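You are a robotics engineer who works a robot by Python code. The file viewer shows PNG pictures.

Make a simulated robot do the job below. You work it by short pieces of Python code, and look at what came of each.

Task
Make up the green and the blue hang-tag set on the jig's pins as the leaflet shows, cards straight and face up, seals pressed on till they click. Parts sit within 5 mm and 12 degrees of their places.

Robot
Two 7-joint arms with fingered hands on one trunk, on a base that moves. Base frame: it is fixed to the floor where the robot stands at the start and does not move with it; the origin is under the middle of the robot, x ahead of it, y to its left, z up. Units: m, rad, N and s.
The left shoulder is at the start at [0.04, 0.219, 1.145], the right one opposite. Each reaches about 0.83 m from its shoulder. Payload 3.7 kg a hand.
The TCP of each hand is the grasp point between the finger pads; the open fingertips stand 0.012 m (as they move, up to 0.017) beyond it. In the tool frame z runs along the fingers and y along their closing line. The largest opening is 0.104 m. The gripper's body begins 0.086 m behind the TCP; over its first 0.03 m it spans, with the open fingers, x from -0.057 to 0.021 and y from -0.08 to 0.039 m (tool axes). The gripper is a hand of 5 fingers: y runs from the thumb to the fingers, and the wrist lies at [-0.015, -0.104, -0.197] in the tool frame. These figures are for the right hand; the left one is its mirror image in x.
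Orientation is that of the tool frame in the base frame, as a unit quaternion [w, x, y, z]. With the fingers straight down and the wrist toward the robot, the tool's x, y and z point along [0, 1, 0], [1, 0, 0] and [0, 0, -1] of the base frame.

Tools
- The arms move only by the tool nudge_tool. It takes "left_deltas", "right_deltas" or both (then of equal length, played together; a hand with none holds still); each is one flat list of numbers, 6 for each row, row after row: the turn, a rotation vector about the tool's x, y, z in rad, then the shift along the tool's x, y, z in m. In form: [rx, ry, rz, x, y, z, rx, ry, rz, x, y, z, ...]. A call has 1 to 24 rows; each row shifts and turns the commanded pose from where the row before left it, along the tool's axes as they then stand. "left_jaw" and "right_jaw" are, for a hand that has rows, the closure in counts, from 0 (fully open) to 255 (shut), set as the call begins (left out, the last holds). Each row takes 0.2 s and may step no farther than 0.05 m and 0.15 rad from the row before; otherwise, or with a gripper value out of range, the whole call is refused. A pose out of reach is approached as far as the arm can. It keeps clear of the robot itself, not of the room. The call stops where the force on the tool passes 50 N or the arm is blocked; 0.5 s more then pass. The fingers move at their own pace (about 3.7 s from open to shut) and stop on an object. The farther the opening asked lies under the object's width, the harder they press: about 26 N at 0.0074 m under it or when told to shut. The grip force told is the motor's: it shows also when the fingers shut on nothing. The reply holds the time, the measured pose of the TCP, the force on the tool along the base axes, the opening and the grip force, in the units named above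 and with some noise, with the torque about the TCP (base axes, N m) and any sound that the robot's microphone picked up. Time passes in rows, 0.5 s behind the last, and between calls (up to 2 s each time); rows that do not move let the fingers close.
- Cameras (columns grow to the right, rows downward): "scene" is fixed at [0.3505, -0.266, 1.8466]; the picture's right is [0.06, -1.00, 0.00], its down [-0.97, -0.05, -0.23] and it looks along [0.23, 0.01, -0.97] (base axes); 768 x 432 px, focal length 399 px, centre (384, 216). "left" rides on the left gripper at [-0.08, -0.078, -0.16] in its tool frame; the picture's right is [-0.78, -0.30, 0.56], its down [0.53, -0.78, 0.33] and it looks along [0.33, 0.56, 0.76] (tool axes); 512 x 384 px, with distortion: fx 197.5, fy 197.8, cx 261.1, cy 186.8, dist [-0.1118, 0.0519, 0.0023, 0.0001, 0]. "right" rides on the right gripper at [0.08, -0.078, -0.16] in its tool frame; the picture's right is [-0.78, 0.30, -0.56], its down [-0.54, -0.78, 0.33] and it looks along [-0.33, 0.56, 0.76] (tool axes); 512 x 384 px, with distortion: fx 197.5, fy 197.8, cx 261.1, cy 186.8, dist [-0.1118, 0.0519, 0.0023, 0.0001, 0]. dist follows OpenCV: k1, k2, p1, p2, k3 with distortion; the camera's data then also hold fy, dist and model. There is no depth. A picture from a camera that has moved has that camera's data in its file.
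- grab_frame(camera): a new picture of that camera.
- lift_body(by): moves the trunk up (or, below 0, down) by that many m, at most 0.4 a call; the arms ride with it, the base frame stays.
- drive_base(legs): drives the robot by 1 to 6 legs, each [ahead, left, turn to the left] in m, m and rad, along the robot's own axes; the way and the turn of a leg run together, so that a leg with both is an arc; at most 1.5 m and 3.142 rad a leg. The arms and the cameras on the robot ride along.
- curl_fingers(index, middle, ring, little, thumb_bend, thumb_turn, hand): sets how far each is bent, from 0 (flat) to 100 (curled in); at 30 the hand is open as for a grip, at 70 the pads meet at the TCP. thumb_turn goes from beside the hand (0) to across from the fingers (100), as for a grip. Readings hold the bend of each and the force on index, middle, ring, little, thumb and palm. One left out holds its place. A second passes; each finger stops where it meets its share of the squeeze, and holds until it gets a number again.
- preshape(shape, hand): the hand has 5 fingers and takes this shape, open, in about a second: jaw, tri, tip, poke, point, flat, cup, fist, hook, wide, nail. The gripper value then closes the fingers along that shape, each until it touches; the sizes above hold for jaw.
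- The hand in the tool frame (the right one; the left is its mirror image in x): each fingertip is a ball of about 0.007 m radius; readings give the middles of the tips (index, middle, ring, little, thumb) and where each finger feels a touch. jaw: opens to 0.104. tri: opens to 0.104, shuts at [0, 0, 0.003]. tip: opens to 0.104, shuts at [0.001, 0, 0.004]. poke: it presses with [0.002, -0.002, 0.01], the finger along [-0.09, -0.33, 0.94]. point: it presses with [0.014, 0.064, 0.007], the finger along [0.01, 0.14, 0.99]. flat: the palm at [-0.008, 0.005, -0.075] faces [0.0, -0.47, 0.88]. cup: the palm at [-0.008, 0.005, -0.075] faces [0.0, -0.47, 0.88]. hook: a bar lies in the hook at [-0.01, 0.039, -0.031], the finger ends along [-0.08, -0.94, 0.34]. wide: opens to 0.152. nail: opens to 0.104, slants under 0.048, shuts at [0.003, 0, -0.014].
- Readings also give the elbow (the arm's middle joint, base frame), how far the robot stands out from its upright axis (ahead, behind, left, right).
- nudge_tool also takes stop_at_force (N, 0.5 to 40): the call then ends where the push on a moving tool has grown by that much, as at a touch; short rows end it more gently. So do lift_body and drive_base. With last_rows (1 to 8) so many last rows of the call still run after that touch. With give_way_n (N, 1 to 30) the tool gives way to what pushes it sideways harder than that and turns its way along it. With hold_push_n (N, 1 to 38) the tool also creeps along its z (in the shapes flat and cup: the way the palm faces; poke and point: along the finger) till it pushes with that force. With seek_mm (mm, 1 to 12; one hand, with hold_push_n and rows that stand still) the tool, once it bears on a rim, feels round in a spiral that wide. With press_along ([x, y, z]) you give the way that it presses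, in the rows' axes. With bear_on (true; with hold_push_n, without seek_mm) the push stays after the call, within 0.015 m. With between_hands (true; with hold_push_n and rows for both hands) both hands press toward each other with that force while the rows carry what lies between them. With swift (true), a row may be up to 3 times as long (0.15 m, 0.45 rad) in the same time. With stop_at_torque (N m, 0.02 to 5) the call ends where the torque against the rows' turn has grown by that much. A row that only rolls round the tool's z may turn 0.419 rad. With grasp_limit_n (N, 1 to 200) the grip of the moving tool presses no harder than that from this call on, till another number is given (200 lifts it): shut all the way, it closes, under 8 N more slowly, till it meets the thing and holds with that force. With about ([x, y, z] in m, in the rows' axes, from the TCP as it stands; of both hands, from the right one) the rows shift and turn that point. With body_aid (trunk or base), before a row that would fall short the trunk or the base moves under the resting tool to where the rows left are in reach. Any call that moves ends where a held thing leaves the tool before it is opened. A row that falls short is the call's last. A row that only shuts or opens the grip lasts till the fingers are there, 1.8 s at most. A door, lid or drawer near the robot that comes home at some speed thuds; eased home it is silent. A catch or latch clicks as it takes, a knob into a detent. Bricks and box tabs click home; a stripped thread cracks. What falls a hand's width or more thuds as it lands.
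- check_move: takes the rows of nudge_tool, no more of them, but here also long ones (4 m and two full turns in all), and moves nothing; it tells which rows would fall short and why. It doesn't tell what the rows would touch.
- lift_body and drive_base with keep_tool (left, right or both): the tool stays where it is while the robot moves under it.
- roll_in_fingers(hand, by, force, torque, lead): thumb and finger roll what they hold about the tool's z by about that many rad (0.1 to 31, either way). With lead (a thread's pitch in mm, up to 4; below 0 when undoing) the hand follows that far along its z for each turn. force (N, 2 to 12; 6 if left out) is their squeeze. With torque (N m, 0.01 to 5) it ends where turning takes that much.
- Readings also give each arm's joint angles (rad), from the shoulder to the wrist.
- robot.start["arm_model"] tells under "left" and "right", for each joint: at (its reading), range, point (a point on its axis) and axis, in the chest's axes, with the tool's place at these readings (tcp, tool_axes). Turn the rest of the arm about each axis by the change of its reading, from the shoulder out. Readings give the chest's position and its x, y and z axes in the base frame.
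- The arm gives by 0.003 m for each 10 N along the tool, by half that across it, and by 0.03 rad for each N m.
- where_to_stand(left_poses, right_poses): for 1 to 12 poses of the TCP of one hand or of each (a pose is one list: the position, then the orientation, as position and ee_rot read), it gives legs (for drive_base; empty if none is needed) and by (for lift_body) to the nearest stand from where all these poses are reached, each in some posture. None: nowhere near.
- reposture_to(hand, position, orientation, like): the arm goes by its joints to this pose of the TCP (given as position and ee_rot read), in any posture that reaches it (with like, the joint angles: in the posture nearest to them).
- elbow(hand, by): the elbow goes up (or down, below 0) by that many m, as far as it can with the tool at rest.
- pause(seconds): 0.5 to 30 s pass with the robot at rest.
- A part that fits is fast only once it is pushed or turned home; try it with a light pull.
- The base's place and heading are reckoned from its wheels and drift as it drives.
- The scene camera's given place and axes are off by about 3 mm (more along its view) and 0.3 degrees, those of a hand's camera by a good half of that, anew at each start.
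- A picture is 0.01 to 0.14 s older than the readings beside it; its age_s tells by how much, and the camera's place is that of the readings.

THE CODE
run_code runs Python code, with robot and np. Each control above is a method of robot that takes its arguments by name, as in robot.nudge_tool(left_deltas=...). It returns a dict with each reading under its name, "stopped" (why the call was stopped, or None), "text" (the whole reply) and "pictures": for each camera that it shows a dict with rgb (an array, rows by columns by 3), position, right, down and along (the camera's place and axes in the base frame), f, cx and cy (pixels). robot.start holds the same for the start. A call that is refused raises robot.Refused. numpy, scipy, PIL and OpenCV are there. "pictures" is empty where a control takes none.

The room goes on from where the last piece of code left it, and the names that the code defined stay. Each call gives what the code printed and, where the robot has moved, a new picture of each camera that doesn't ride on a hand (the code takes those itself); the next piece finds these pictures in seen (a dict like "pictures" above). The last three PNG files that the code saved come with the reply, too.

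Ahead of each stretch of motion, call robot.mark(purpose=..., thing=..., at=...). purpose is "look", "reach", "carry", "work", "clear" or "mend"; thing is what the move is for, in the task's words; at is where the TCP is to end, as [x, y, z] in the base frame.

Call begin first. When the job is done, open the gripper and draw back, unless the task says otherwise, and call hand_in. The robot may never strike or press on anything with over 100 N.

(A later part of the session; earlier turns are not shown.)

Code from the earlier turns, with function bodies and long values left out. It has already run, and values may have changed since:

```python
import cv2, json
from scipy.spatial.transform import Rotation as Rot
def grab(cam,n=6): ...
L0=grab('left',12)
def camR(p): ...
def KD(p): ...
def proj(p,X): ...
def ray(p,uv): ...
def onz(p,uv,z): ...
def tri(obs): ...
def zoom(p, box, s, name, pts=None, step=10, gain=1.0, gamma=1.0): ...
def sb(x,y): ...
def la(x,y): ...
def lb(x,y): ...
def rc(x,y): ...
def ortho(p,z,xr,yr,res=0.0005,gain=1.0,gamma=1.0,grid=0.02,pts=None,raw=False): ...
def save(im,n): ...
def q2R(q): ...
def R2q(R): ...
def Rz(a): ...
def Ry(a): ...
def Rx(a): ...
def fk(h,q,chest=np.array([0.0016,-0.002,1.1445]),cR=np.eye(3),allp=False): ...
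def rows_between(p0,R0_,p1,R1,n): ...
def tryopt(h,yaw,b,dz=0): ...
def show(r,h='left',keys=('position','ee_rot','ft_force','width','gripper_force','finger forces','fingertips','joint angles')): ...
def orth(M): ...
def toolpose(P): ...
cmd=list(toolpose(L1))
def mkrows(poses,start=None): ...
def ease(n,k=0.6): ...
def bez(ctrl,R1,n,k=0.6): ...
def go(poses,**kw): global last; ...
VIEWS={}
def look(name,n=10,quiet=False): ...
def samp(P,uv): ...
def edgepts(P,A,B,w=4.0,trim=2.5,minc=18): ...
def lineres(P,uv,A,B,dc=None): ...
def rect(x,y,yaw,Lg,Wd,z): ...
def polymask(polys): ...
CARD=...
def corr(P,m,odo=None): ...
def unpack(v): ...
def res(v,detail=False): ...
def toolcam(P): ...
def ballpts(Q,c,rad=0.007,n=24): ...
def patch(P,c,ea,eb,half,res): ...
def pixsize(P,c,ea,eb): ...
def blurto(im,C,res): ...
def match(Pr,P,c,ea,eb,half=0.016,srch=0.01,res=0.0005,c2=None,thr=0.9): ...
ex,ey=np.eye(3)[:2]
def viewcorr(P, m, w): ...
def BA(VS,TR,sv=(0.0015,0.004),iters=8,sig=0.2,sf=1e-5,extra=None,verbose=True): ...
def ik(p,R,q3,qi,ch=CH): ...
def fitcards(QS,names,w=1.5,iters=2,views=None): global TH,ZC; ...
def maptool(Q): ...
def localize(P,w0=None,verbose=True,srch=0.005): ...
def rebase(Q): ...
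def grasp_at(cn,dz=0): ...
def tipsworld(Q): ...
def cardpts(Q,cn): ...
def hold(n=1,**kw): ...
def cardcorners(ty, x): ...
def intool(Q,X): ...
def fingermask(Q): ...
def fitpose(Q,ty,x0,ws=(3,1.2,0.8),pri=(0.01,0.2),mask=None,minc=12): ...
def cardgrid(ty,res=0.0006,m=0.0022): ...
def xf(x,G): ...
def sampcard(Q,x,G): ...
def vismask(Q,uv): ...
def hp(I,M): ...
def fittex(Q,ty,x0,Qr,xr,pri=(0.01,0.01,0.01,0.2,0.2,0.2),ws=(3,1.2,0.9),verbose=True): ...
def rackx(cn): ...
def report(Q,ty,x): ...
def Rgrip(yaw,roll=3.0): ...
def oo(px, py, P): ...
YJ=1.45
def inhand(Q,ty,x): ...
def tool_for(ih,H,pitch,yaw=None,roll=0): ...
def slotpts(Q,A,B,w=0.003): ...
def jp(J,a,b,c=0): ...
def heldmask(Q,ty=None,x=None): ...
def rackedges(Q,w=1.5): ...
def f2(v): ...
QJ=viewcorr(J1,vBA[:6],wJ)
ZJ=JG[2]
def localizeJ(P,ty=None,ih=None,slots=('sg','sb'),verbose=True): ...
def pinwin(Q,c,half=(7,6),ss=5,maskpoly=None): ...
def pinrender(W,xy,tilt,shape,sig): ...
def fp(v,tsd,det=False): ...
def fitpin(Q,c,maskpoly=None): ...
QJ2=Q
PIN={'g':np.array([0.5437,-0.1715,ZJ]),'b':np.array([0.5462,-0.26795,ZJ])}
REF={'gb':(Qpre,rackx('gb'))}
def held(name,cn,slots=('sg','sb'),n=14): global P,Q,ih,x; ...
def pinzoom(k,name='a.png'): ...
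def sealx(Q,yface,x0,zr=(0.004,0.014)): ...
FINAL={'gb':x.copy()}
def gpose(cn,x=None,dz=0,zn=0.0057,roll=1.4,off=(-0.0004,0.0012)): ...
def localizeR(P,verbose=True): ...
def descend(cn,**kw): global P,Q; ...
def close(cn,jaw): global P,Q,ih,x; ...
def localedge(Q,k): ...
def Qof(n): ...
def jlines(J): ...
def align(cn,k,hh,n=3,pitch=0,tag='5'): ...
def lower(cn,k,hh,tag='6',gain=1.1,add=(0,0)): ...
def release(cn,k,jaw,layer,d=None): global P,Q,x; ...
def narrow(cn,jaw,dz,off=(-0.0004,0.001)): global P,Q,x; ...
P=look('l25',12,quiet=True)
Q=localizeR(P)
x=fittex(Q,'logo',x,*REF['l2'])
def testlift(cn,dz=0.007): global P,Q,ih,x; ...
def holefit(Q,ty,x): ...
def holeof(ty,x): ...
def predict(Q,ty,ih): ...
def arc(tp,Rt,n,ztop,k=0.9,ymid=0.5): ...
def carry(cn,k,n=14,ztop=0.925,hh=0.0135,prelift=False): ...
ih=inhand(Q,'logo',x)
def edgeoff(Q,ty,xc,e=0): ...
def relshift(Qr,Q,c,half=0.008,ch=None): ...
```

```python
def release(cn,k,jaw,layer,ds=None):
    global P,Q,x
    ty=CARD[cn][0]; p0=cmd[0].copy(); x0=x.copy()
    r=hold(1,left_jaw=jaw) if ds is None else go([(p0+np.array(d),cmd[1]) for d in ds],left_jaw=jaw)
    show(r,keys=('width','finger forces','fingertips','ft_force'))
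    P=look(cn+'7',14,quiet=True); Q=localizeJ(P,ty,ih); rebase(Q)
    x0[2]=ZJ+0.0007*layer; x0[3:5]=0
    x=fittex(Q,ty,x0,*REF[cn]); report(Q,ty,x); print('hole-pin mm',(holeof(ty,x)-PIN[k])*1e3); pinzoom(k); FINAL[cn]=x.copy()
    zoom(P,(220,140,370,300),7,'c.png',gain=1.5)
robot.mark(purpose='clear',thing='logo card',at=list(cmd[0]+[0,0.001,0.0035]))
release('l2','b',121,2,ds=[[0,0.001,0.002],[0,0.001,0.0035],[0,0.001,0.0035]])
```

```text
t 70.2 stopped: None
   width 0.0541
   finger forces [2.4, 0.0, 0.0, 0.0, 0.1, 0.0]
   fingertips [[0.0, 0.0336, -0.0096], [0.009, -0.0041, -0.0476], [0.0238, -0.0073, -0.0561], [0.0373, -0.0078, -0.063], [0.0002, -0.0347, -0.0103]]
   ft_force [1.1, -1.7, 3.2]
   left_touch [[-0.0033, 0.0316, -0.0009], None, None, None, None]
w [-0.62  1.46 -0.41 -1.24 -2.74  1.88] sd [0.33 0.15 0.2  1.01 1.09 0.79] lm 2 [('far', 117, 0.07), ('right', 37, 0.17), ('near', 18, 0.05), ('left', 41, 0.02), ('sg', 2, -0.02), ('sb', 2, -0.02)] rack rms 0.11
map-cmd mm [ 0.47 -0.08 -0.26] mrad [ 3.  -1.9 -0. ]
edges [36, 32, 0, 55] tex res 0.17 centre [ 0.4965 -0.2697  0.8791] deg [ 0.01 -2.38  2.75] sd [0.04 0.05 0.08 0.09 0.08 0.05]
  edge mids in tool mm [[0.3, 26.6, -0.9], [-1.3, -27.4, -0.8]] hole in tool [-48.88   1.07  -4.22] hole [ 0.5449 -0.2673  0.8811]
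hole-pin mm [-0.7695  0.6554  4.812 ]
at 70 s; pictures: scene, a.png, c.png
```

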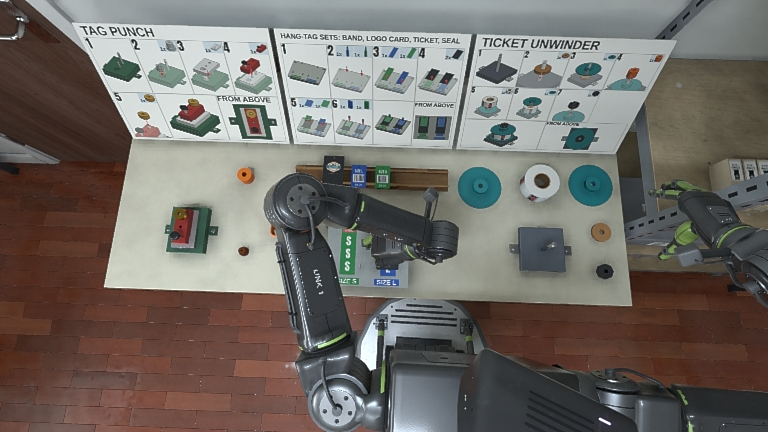

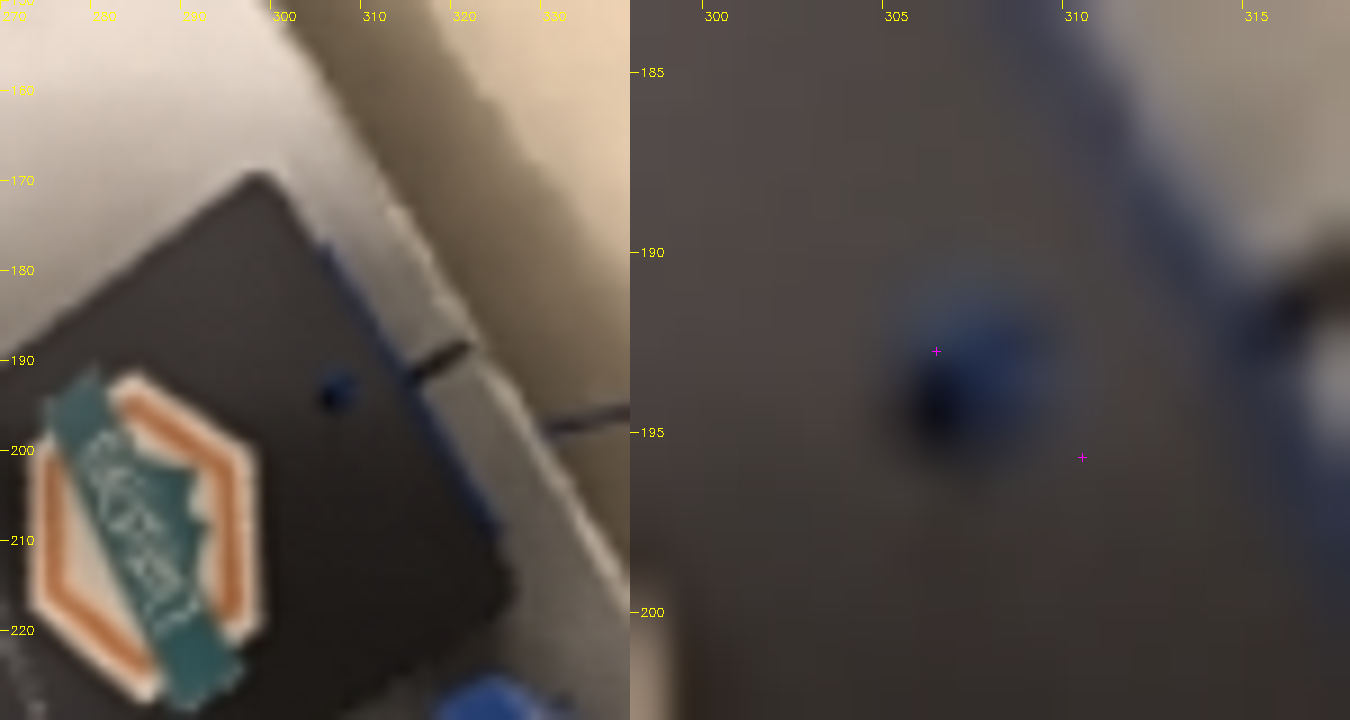

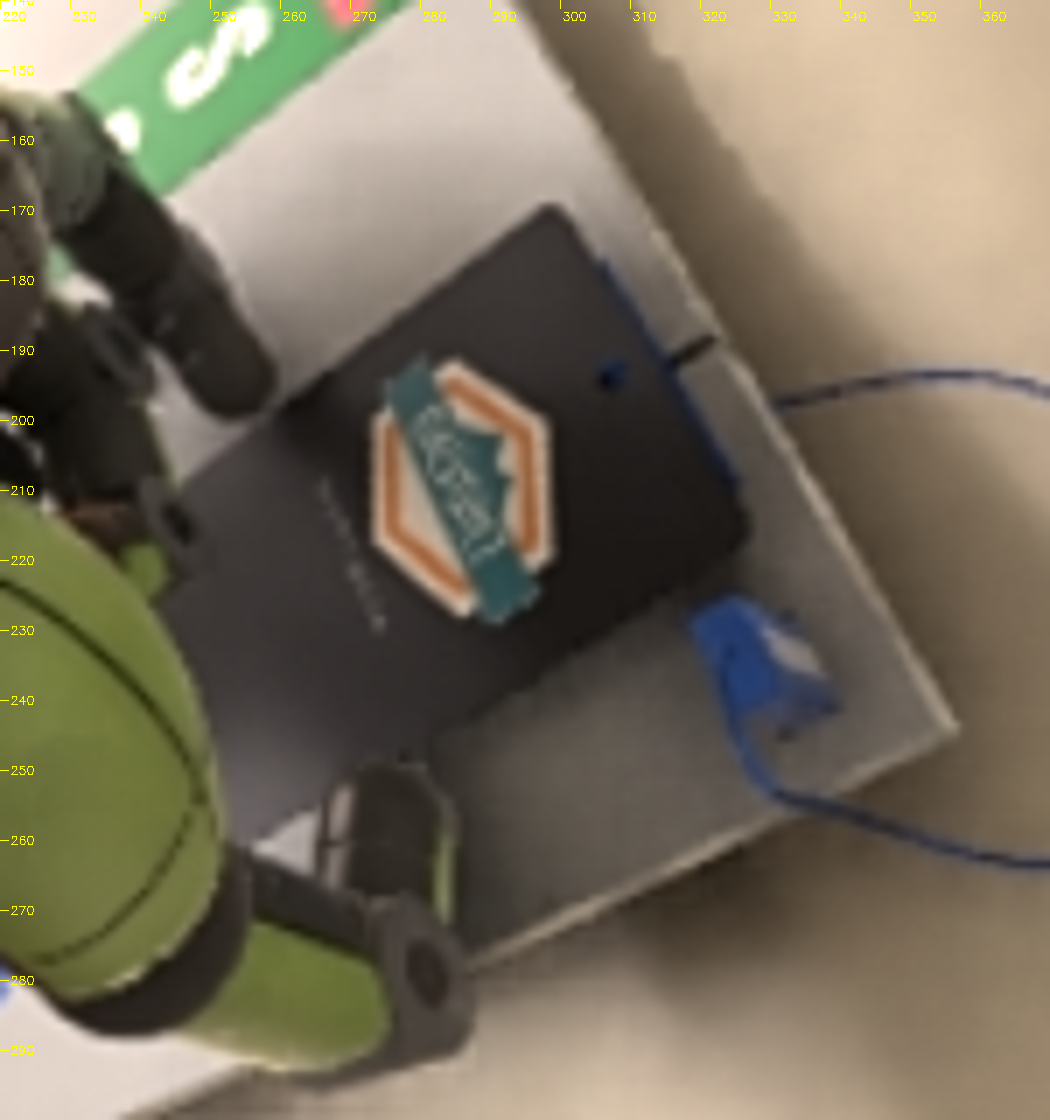

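```python
P=look('l28',30,quiet=True); Q=localizeJ(P,'logo',ih)
x=fittex(Q,'logo',x,*REF['l2']); print('hole-pin mm',(holeof('logo',x)-PIN['b'])*1e3)
def pincrop(q,k,gain=3,pts=True):
    c=PIN[k]; u=proj(q,c)[0].astype(int)
    return zoom(q,(u[0]-11,u[1]-11,u[0]+6,u[1]+6),22,None,pts=proj(q,[c,c+[0,0,0.0045],c+[0,0,0.009]]) if pts else None,gain=gain,step=5)
save(np.vstack([np.hstack([pincrop(Qof(n),'b') for n in('bb7','l26','l27','l28')]),np.hstack([pincrop(q,'g',2) for q in(QJ,QJ2,Qof('J5'),Qof('J6'))])]),'a.png')
# the leaflet's drawing of the pin and the seal
zoom(L0,(285,0,315,26),25,'b.png')
zoom(VIEWS['H2'],(262,0,322,56),14,'c.png')
```

```text
w [-0.67  1.46 -0.39 -1.3  -2.87  1.8 ] sd [0.33 0.15 0.2  1.01 1.08 0.78] lm 2 [('far', 122, 0.05), ('right', 38, 0.19), ('near', 18, 0.03), ('left', 41, 0.02), ('sg', 2, -0.01), ('sb', 2, -0.02)] rack rms 0.11
edges [36, 31, 0, 55] tex res 0.17 centre [ 0.4964 -0.2697  0.8791] deg [ 0.   -2.37  2.74] sd [0.04 0.05 0.08 0.09 0.08 0.05]
hole-pin mm [-0.8004  0.6563  4.7954]
at 70 s; pictures: a.png, b.png, c.png
```

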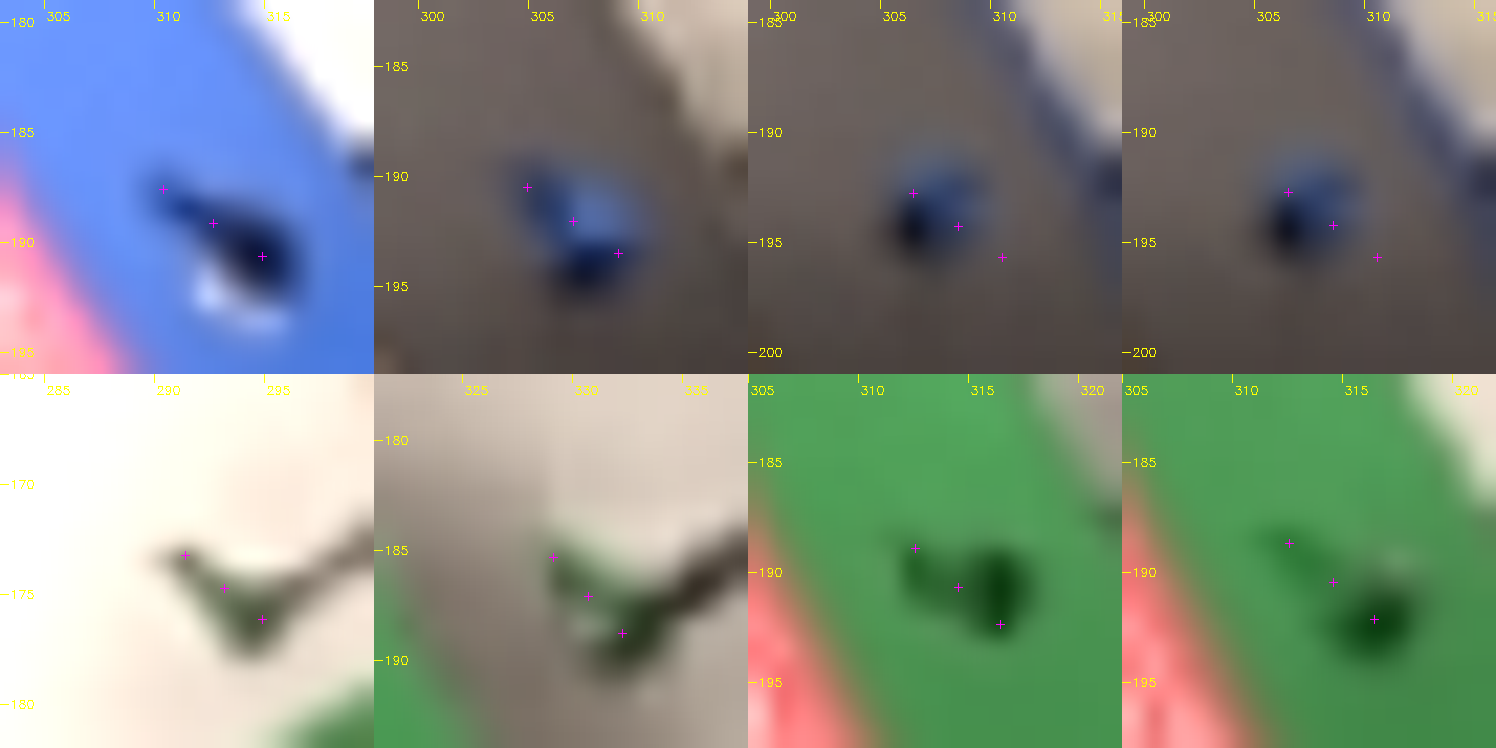

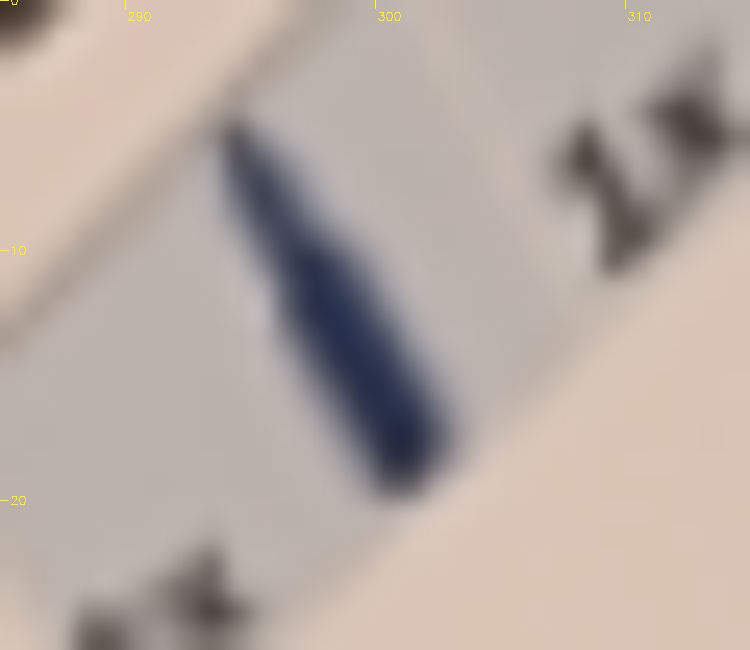

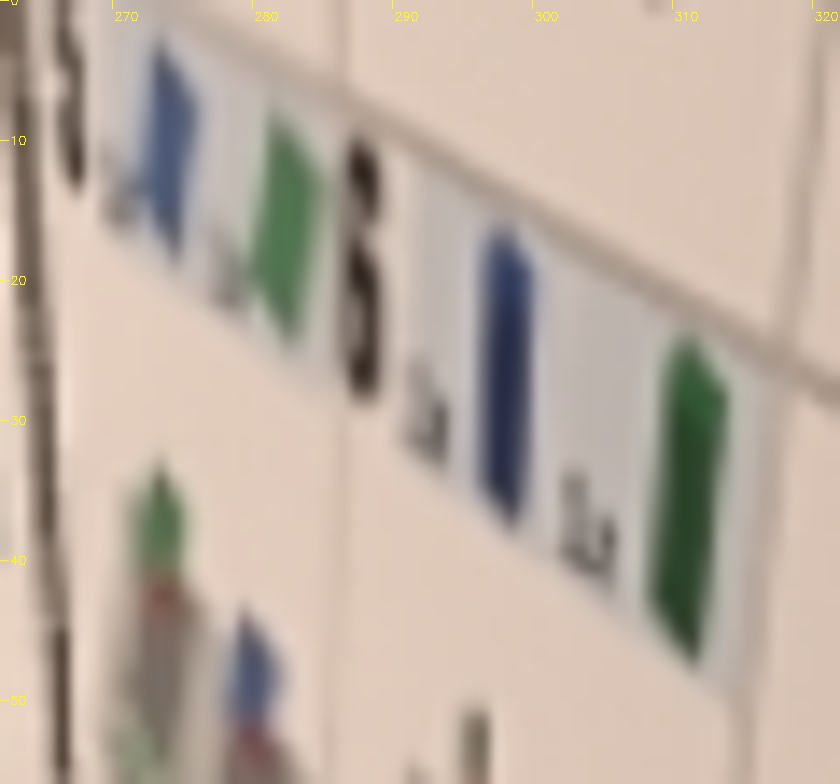

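```python
r=go(bez([cmd[0]+[0,0,0.010]],cmd[1],4)); show(r,keys=('width','finger forces','fingertips','ft_force'))
def placed(name,cn,k,n=16):
    global P,Q,x
    ty=CARD[cn][0]; P=look(name,n,quiet=True); Q=localizeJ(P); rebase(Q)
    x=fittex(Q,ty,FINAL[cn],*REF[cn]); print('hole-pin mm',(holeof(ty,x)-PIN[k])*1e3); FINAL[cn]=x.copy(); pinzoom(k)
placed('l29','l2','b')
zoom(P,(220,140,370,300),7,'c.png',gain=1.5)
```

```text
t 71.3 stopped: None
   width 0.055
   finger forces [0.0, 0.0, 0.1, 0.0, 0.0, 0.0]
   fingertips [[0.0001, 0.0337, -0.0089], [0.009, -0.0041, -0.0476], [0.0238, -0.0073, -0.0561], [0.0373, -0.0078, -0.063], [0.0002, -0.0347, -0.0103]]
   ft_force [1.2, 0.0, 0.2]
w [-0.34  0.72 -0.78 -1.   -3.18  1.56] sd [0.31 0.16 0.22 1.02 1.03 0.7 ] lm 3 [('far', 111, 0.04), ('near', 14, 0.08), ('left', 35, 0.03), ('sg', 2, -0.02), ('sb', 2, -0.05)] rack rms 0.11
map-cmd mm [-0.04  0.26 -1.07] mrad [-1.2 -0.1 -1. ]
edges [37, 30, 0, 66] tex res 0.20 centre [ 0.4964 -0.2698  0.8795] deg [-0.18 -2.33  2.98] sd [0.04 0.05 0.08 0.09 0.09 0.05]
hole-pin mm [-0.857   0.6905  5.1829]
at 71 s; pictures: scene, a.png, c.png
```

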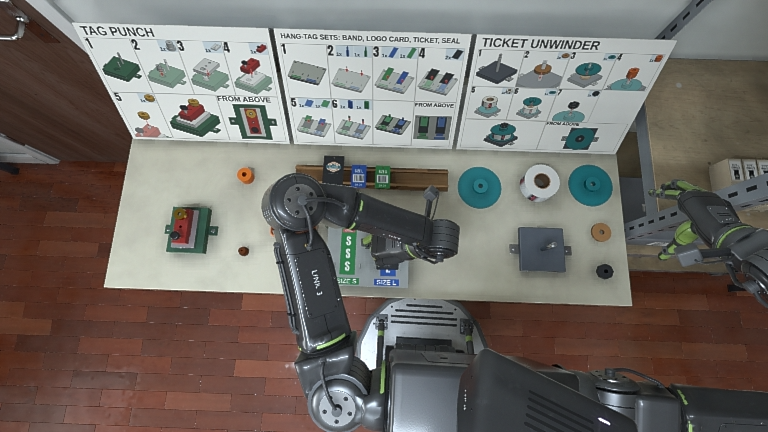

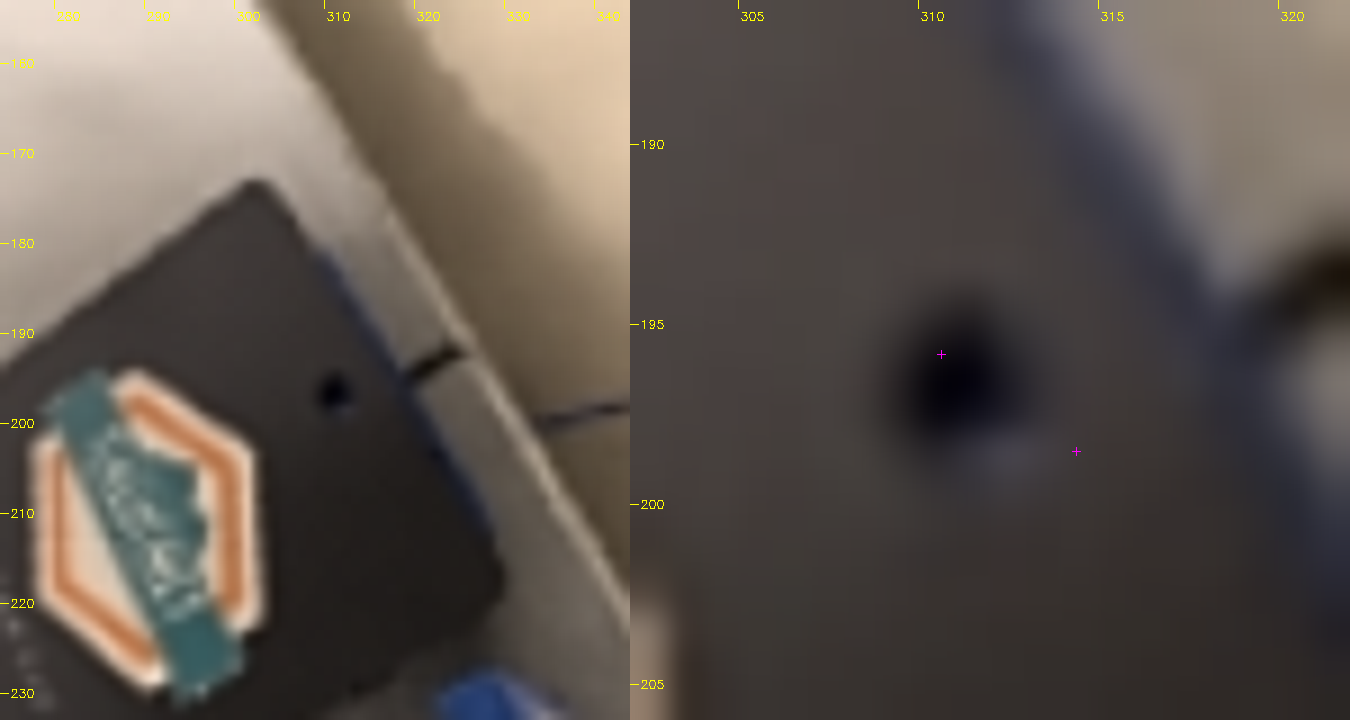

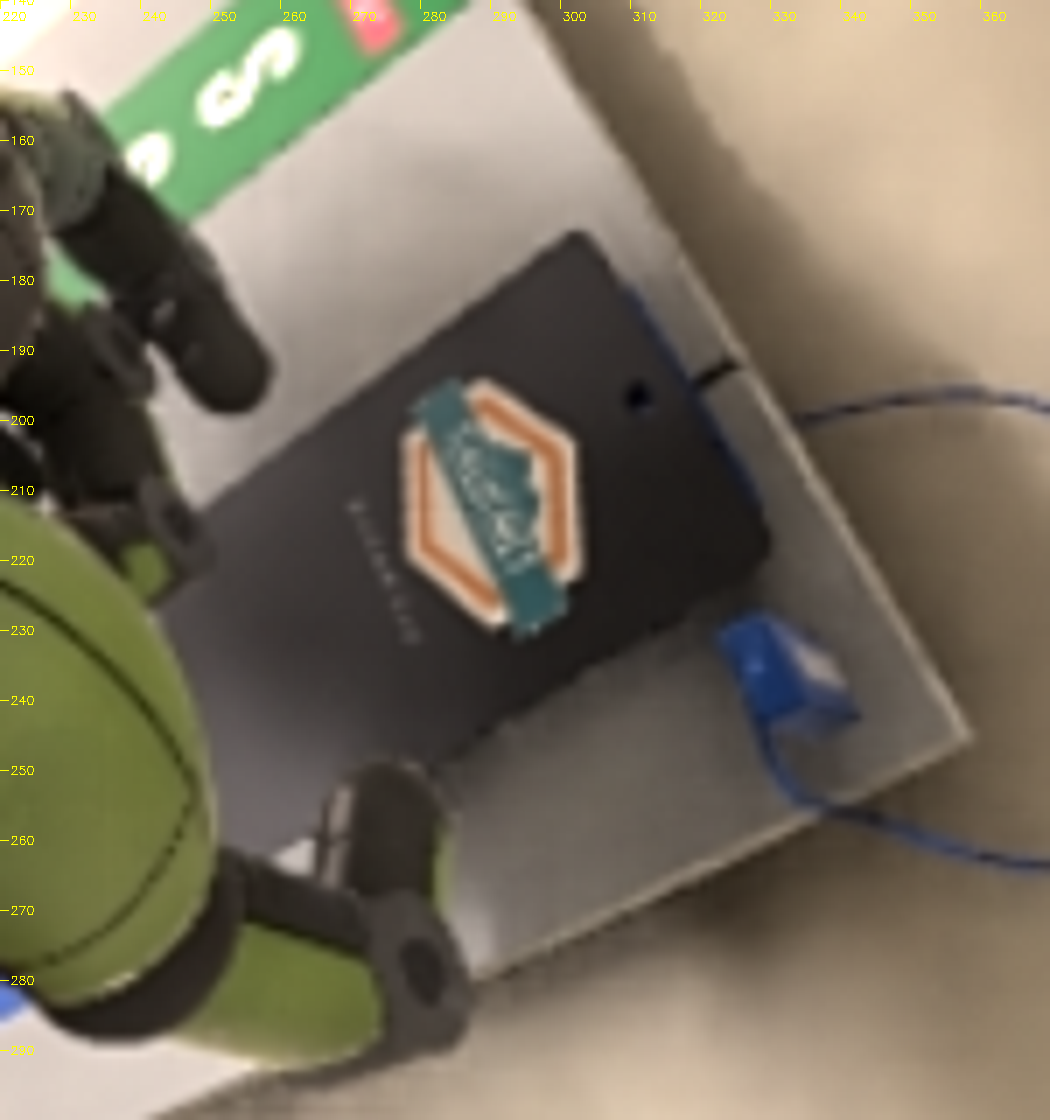

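```python
tp=np.array([0.5145,-0.2682,0.8795]); Rt=Rgrip(YJ,0.7)
robot.mark(purpose='mend',thing='logo card',at=[0.5155,-0.269,0.874])
p0=cmd[0].copy()
r=go(bez([[tp[0]-0.002,tp[1],p0[2]],tp],Rt,5,k=0.5),left_jaw=172)
placed('l2a','l2','b'); print(cmd[0])
r=go(bez([cmd[0]+[0.0012,-0.001,0.8738-cmd[0][2]]],cmd[1],5,k=0),stop_at_force=3); show(r,keys=('width','finger forces','fingertips','ft_force'))
placed('l2b','l2','b'); print(cmd[0])
zoom(P,(220,140,370,300),7,'c.png',gain=1.5)
```

```text
w [-0.5   0.16 -0.31 -0.38 -1.77  0.02] sd [0.33 0.15 0.25 1.08 1.05 0.7 ] lm 3 [('far', 81, -0.86), ('right', 33, -0.21), ('near', 21, -0.02), ('left', 26, 0.03), ('sg', 2, 0.01), ('sb', 2, -0.08)] rack rms 0.13
map-cmd mm [ 0.12 -0.34  0.04] mrad [ 3.  -0.6 -1.6]
edges [36, 0, 0, 32] tex res 0.21 centre [ 0.4965 -0.2699  0.8798] deg [-0.47 -2.42  2.82] sd [0.06 0.07 0.1  0.09 0.1  0.06]
hole-pin mm [-0.7593  0.4831  5.5058]
[ 0.5146 -0.2685  0.8795]
STOPPED stopped in row 5 (left hand): the force on the tool changed by as much as was asked; the commanded pose now lies on the row's line, as far along as the tool got
t 74.4 stopped: stopped in row 5 (left hand): the force on the tool changed by as much as was asked; the commanded pose now lies on the row's line, as far along as the tool got
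   width 0.0334
   finger forces [0.4, 0.1, 0.0, 0.1, 0.6, 0.0]
   fingertips [[-0.0019, 0.0238, -0.0135], [0.0094, -0.004, -0.047], [0.0256, -0.0071, -0.0548], [0.0367, -0.0081, -0.0626], [-0.0021, -0.0244, -0.0152]]
   ft_force [-0.2, 0.2, 1.8]
   left_touch [[-0.0064, 0.0196, -0.007], None, None, None, [-0.0018, -0.0245, -0.0078]]
w [-0.14  0.93 -0.25 -1.25 -4.01  1.67] sd [0.34 0.15 0.24 1.06 1.06 0.71] lm 3 [('far', 77, -1.22), ('right', 35, -0.25), ('near', 21, 0.06), ('left', 28, 0.1), ('sg', 2, -0.02), ('sb', 2, -0.07)] rack rms 0.13
map-cmd mm [-0.84  0.37  2.15] mrad [-0.6 -1.3  0.1]
edges [37, 0, 0, 33] tex res 0.26 centre [ 0.4965 -0.2704  0.8795] deg [-0.75 -2.44  3.31] sd [0.06 0.08 0.1  0.09 0.1  0.06]
hole-pin mm [-0.7561  0.412   5.2015]
[ 0.515  -0.2692  0.8759]
at 74 s; pictures: scene, a.png, c.png
```

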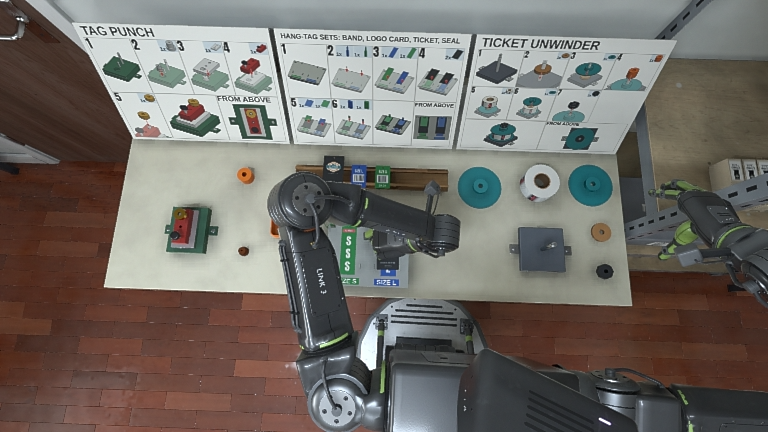

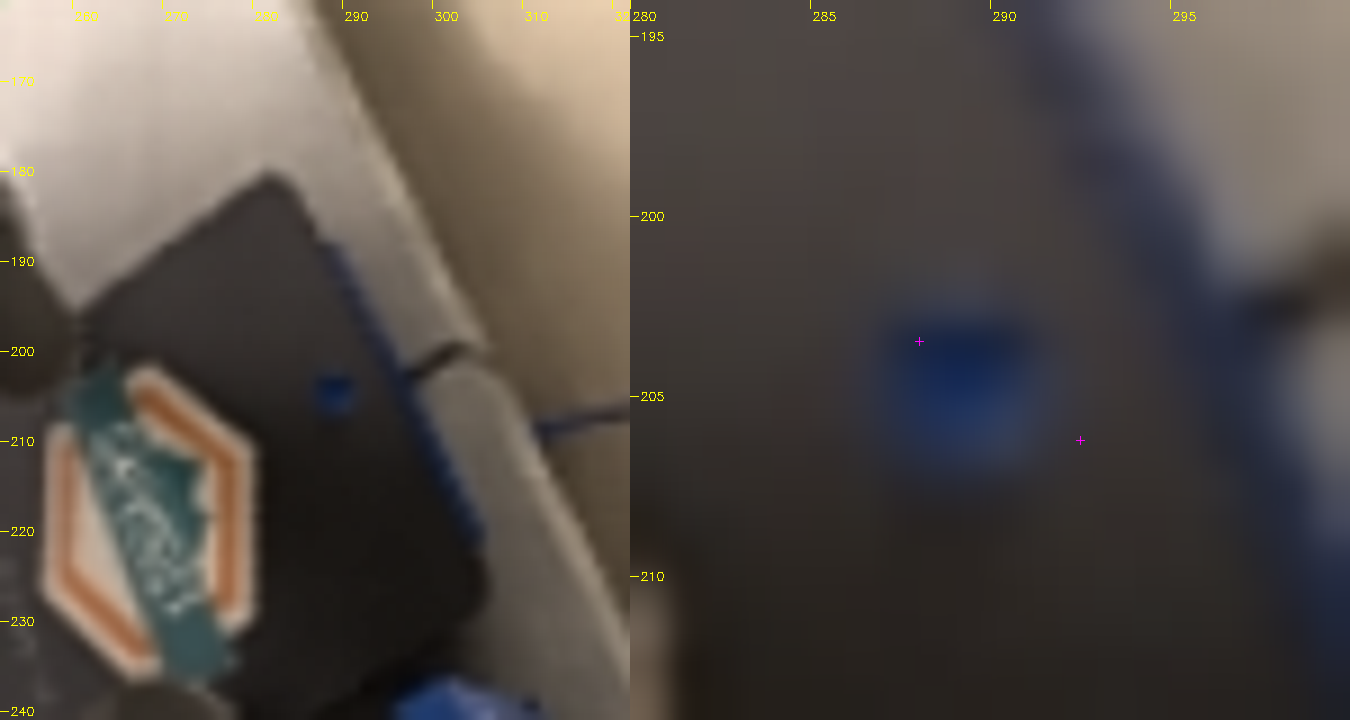

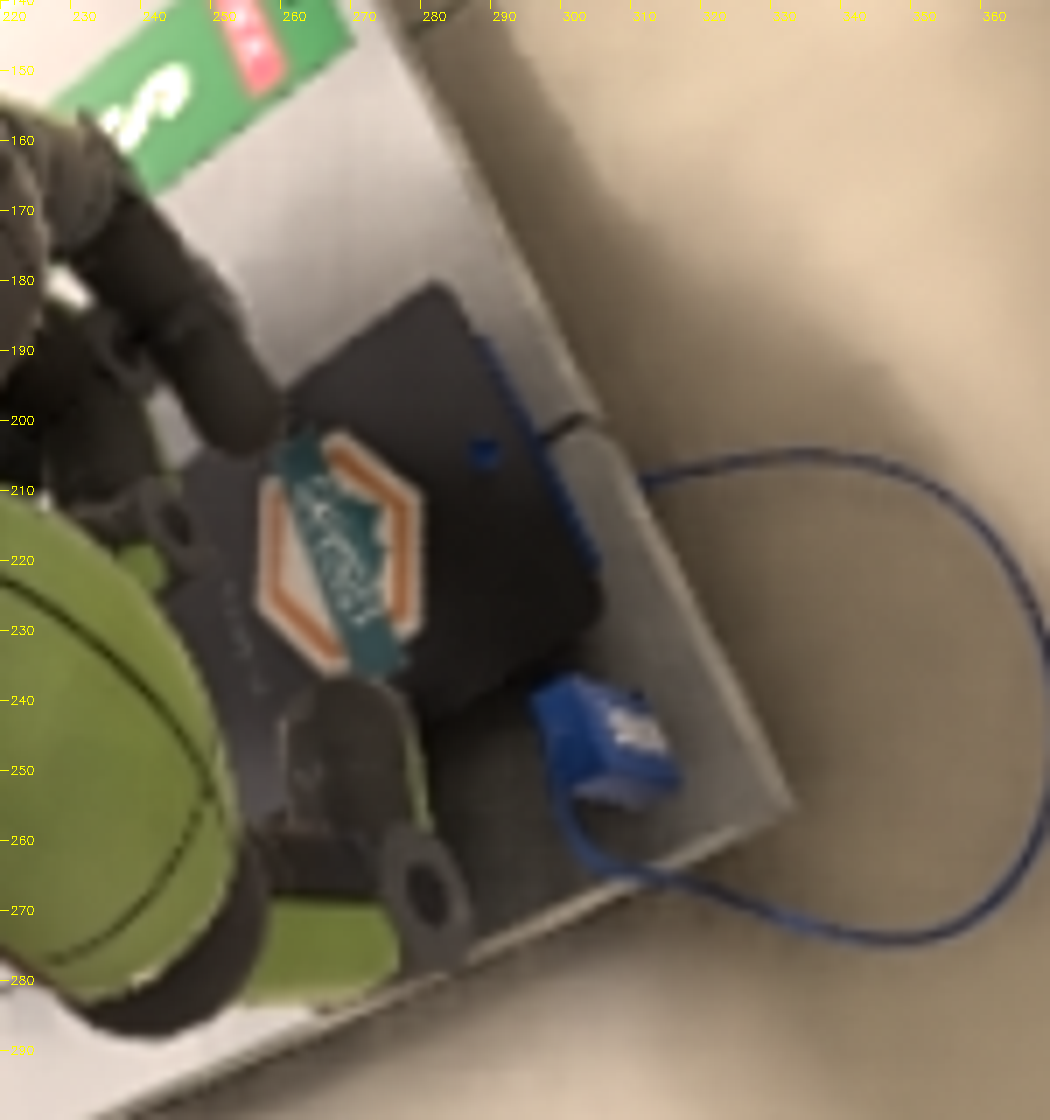

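```python
r=go(bez([cmd[0]+[0.0016,0.0003,-0.0008]],cmd[1],3,k=0),stop_at_force=5); show(r,keys=('width','finger forces','fingertips','ft_force'))
placed('l2c','l2','b'); print(cmd[0])
```

```text
t 75.3 stopped: None
   width 0.034
   finger forces [2.3, 0.1, 0.1, 0.0, 1.3, 0.0]
   fingertips [[-0.0019, 0.0238, -0.0135], [0.0094, -0.004, -0.047], [0.0256, -0.0071, -0.0548], [0.0367, -0.0081, -0.0626], [-0.0003, -0.0252, -0.0144]]
   ft_force [-1.4, -0.2, 3.7]
   left_touch [[-0.005, 0.02, -0.0058], None, None, None, [-0.0013, -0.0253, -0.0079]]
w [-0.47  1.89 -0.68 -0.56 -3.2   0.47] sd [0.33 0.15 0.25 1.07 1.06 0.71] lm 3 [('far', 70, -1.34), ('right', 36, -0.19), ('near', 20, 0.01), ('left', 27, 0.09), ('sg', 2, -0.02), ('sb', 2, -0.04)] rack rms 0.12
map-cmd mm [-0.1   0.45  0.61] mrad [-0.5 -0.3  0.4]
edges [35, 0, 0, 30] tex res 0.24 centre [ 0.4967 -0.2697  0.8797] deg [-1.71 -1.44  3.1 ] sd [0.06 0.08 0.1  0.1  0.1  0.06]
hole-pin mm [-0.5255  0.9551  4.5172]
[ 0.5165 -0.2684  0.8758]
at 75 s; pictures: scene, a.png
```

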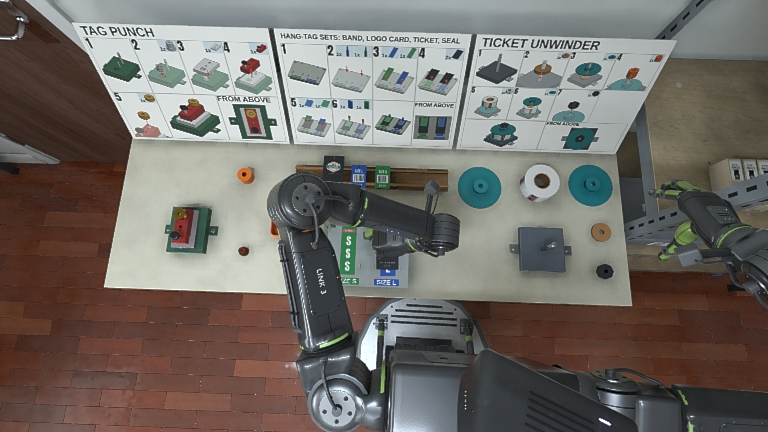

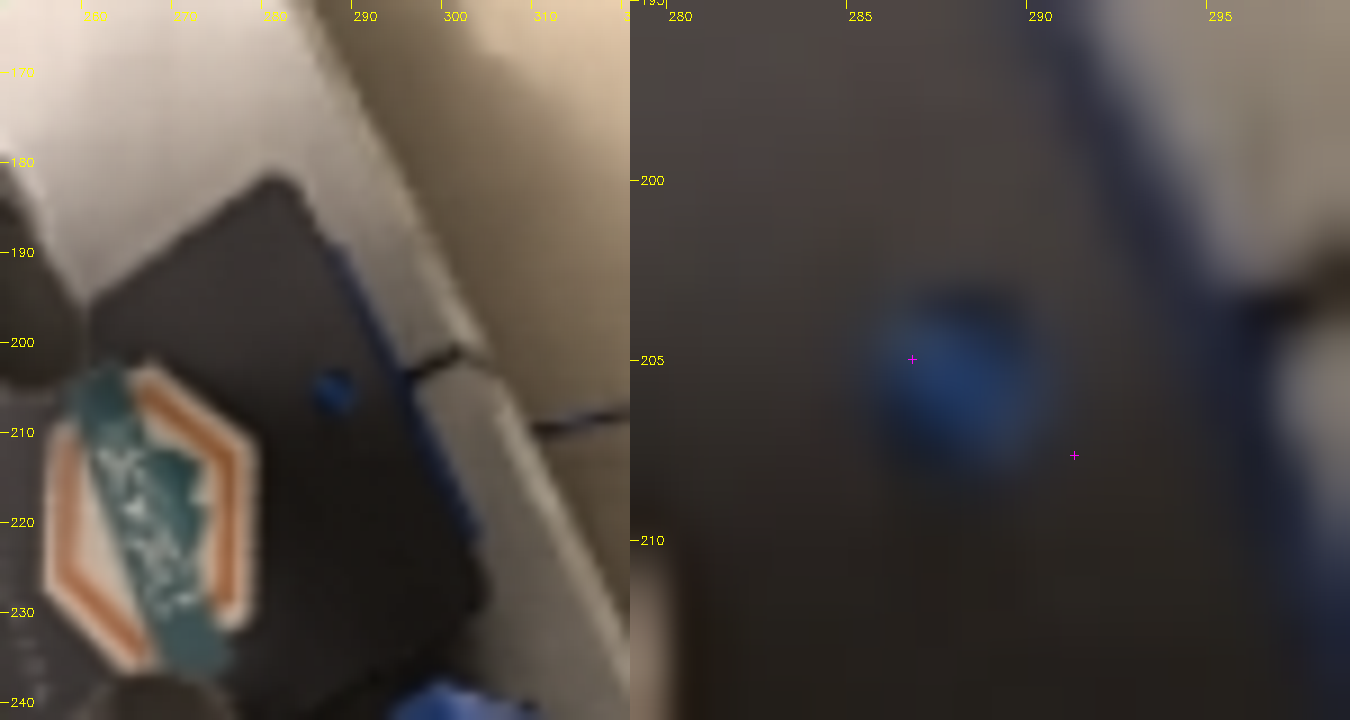

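```python
def fingermask(Q):
    m=polymask([[(0,384),(0,238),(92,226),(190,146),(225,148),(246,190),(251,215),(251,226),(256,250),(275,250),(290,262),(286,282),(250,292),(196,270),(140,384)]]).astype(np.uint8)
    tw=tipsworld(Q); p,R=maptool(Q)
    for c,rad in((tw[0]+R@[0,0,0.002],0.0075),(tw[2]+R@[0,0,0.002],0.0085)):
        cv2.fillPoly(m,[np.round(ballpts(Q,c,rad)).astype(np.int32)],1)
    return m>0
r=go(bez([cmd[0]+[0.0005,-0.0014,0.0]],cmd[1],3,k=0),stop_at_force=5); show(r,keys=('width','finger forces','fingertips','ft_force'))
placed('l2d','l2','b'); print(cmd[0])
zoom(P,(220,140,370,300),7,'c.png',gain=1.5)
```

```text
t 76.1 stopped: None
   width 0.0334
   finger forces [3.3, 0.0, 0.1, 0.0, 1.9, 0.0]
   fingertips [[-0.0019, 0.0238, -0.0135], [0.0094, -0.004, -0.047], [0.0256, -0.0071, -0.0548], [0.0367, -0.0081, -0.0626], [-0.0016, -0.0238, -0.0145]]
   ft_force [-2.0, -0.2, 4.8]
   left_touch [[-0.005, 0.0211, -0.006], None, None, None, [-0.0008, -0.0255, -0.0085]]
w [ 0.08  0.22  1.59  0.26 -3.62  1.06] sd [0.34 0.15 0.25 1.07 1.06 0.72] lm 3 [('far', 68, -1.29), ('right', 36, -0.36), ('near', 19, 0.08), ('left', 27, 0.09), ('sg', 2, -0.01), ('sb', 2, -0.08)] rack rms 0.13
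map-cmd mm [-0.22  0.75  0.26] mrad [ 1.5 -0.3  0.3]
edges [36, 0, 0, 21] tex res 0.24 centre [ 0.4971 -0.2703  0.8799] deg [-2.11 -1.86  3.41] sd [0.06 0.07 0.09 0.1  0.1  0.07]
hole-pin mm [-0.1926  0.6083  5.0466]
[ 0.5168 -0.2691  0.876 ]
at 76 s; pictures: scene, a.png, c.png
```

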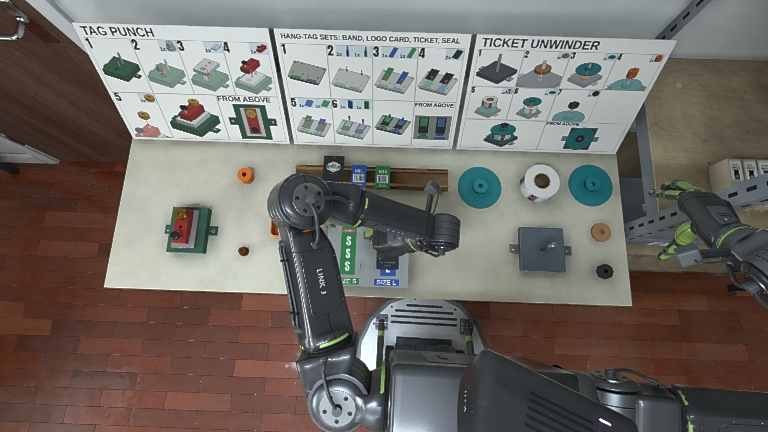

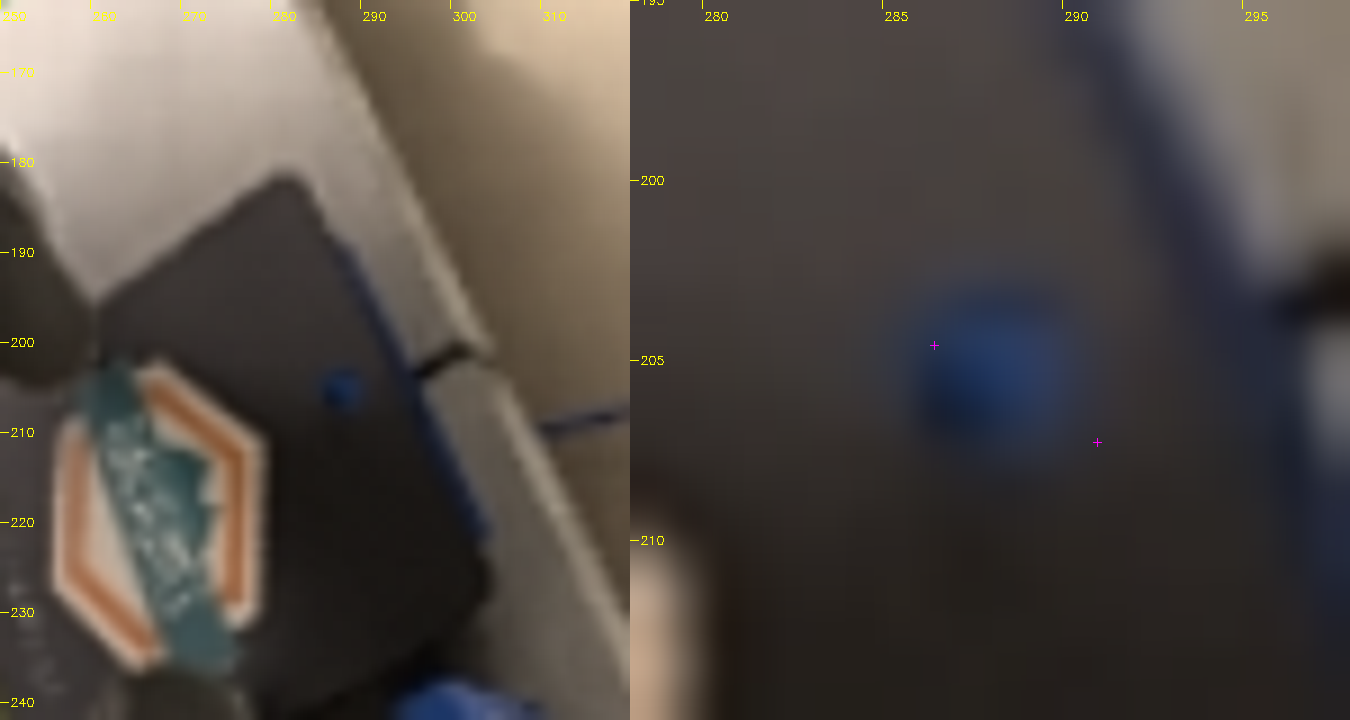

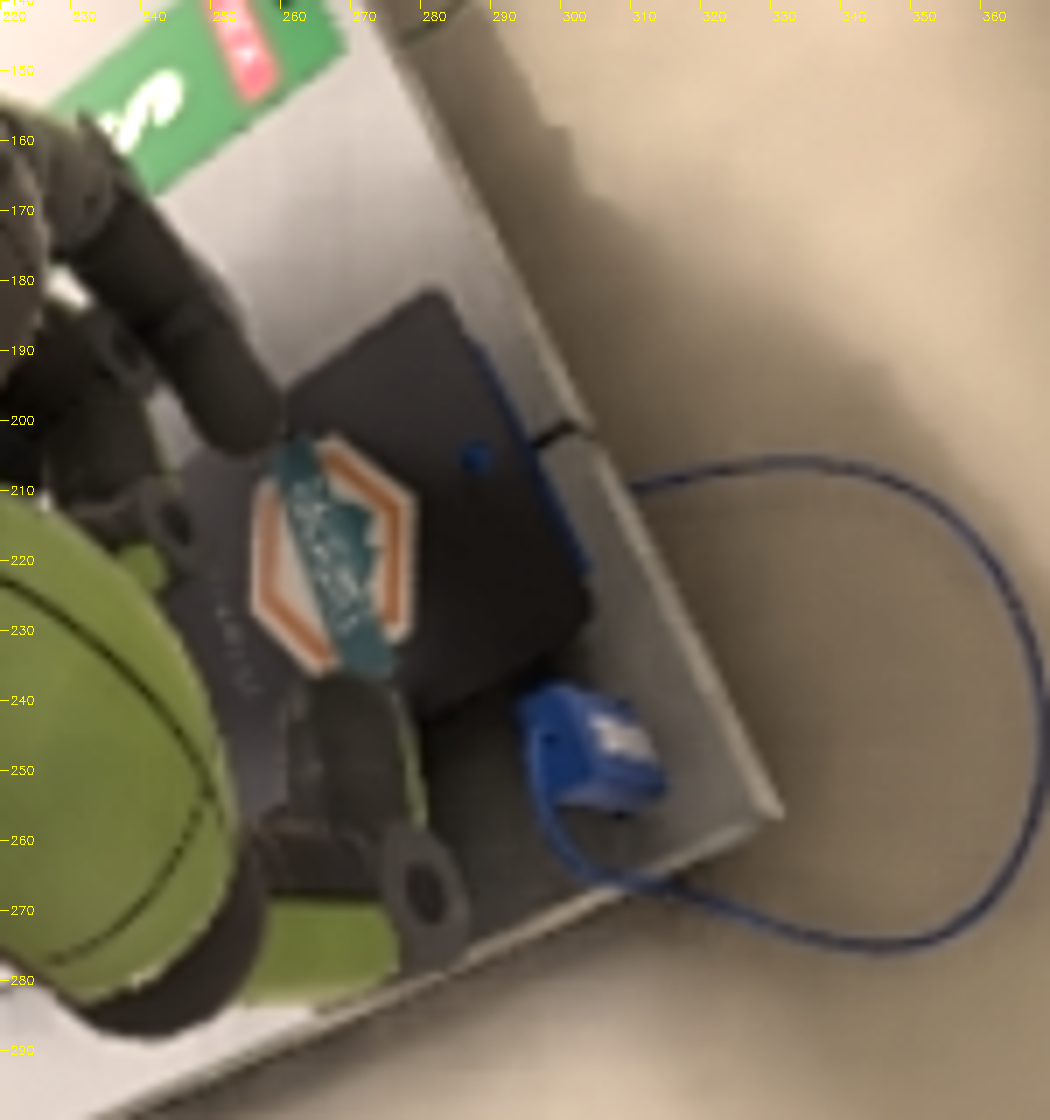

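```python
r=go(bez([cmd[0]+[-0.0008,-0.0002,0.0004]],Rz(-3.0)@cmd[1],4,k=0),stop_at_force=5); show(r,keys=('width','finger forces','fingertips','ft_force'))
FINAL['l2'][5]-=0.02
placed('l2e','l2','b'); print(cmd[0])
zoom(P,(220,140,370,300),7,'c.png',gain=1.5,pts=proj(Q,cardcorners('band',FINAL['bb'])[:2]))
```

```text
t 77.2 stopped: None
   width 0.0348
   finger forces [0.0, 0.0, 0.0, 0.1, 0.0, 0.1]
   fingertips [[-0.0019, 0.0238, -0.0135], [0.0094, -0.004, -0.047], [0.0256, -0.0071, -0.0548], [0.0367, -0.0081, -0.0626], [-0.0016, -0.0251, -0.0146]]
   ft_force [0.1, -0.6, -0.6]
w [-0.14  0.49 -0.87 -3.05 -4.36  4.9 ] sd [0.32 0.14 0.24 1.04 1.02 0.7 ] lm 3 [('far', 88, -0.69), ('right', 42, -0.0), ('near', 23, -0.02), ('left', 24, 0.19), ('sg', 2, -0.03), ('sb', 2, -0.03)] rack rms 0.11
map-cmd mm [-0.16 -0.48 -1.97] mrad [-5.4  1.7  5.9]
edges [50, 27, 0, 21] tex res 0.26 centre [ 0.4973 -0.271   0.8781] deg [-0.78 -1.15  2.02] sd [0.05 0.07 0.09 0.09 0.1  0.06]
hole-pin mm [ 0.0887 -1.2338  2.7526]
[ 0.5158 -0.2698  0.8744]
at 77 s; pictures: scene, a.png, c.png
```

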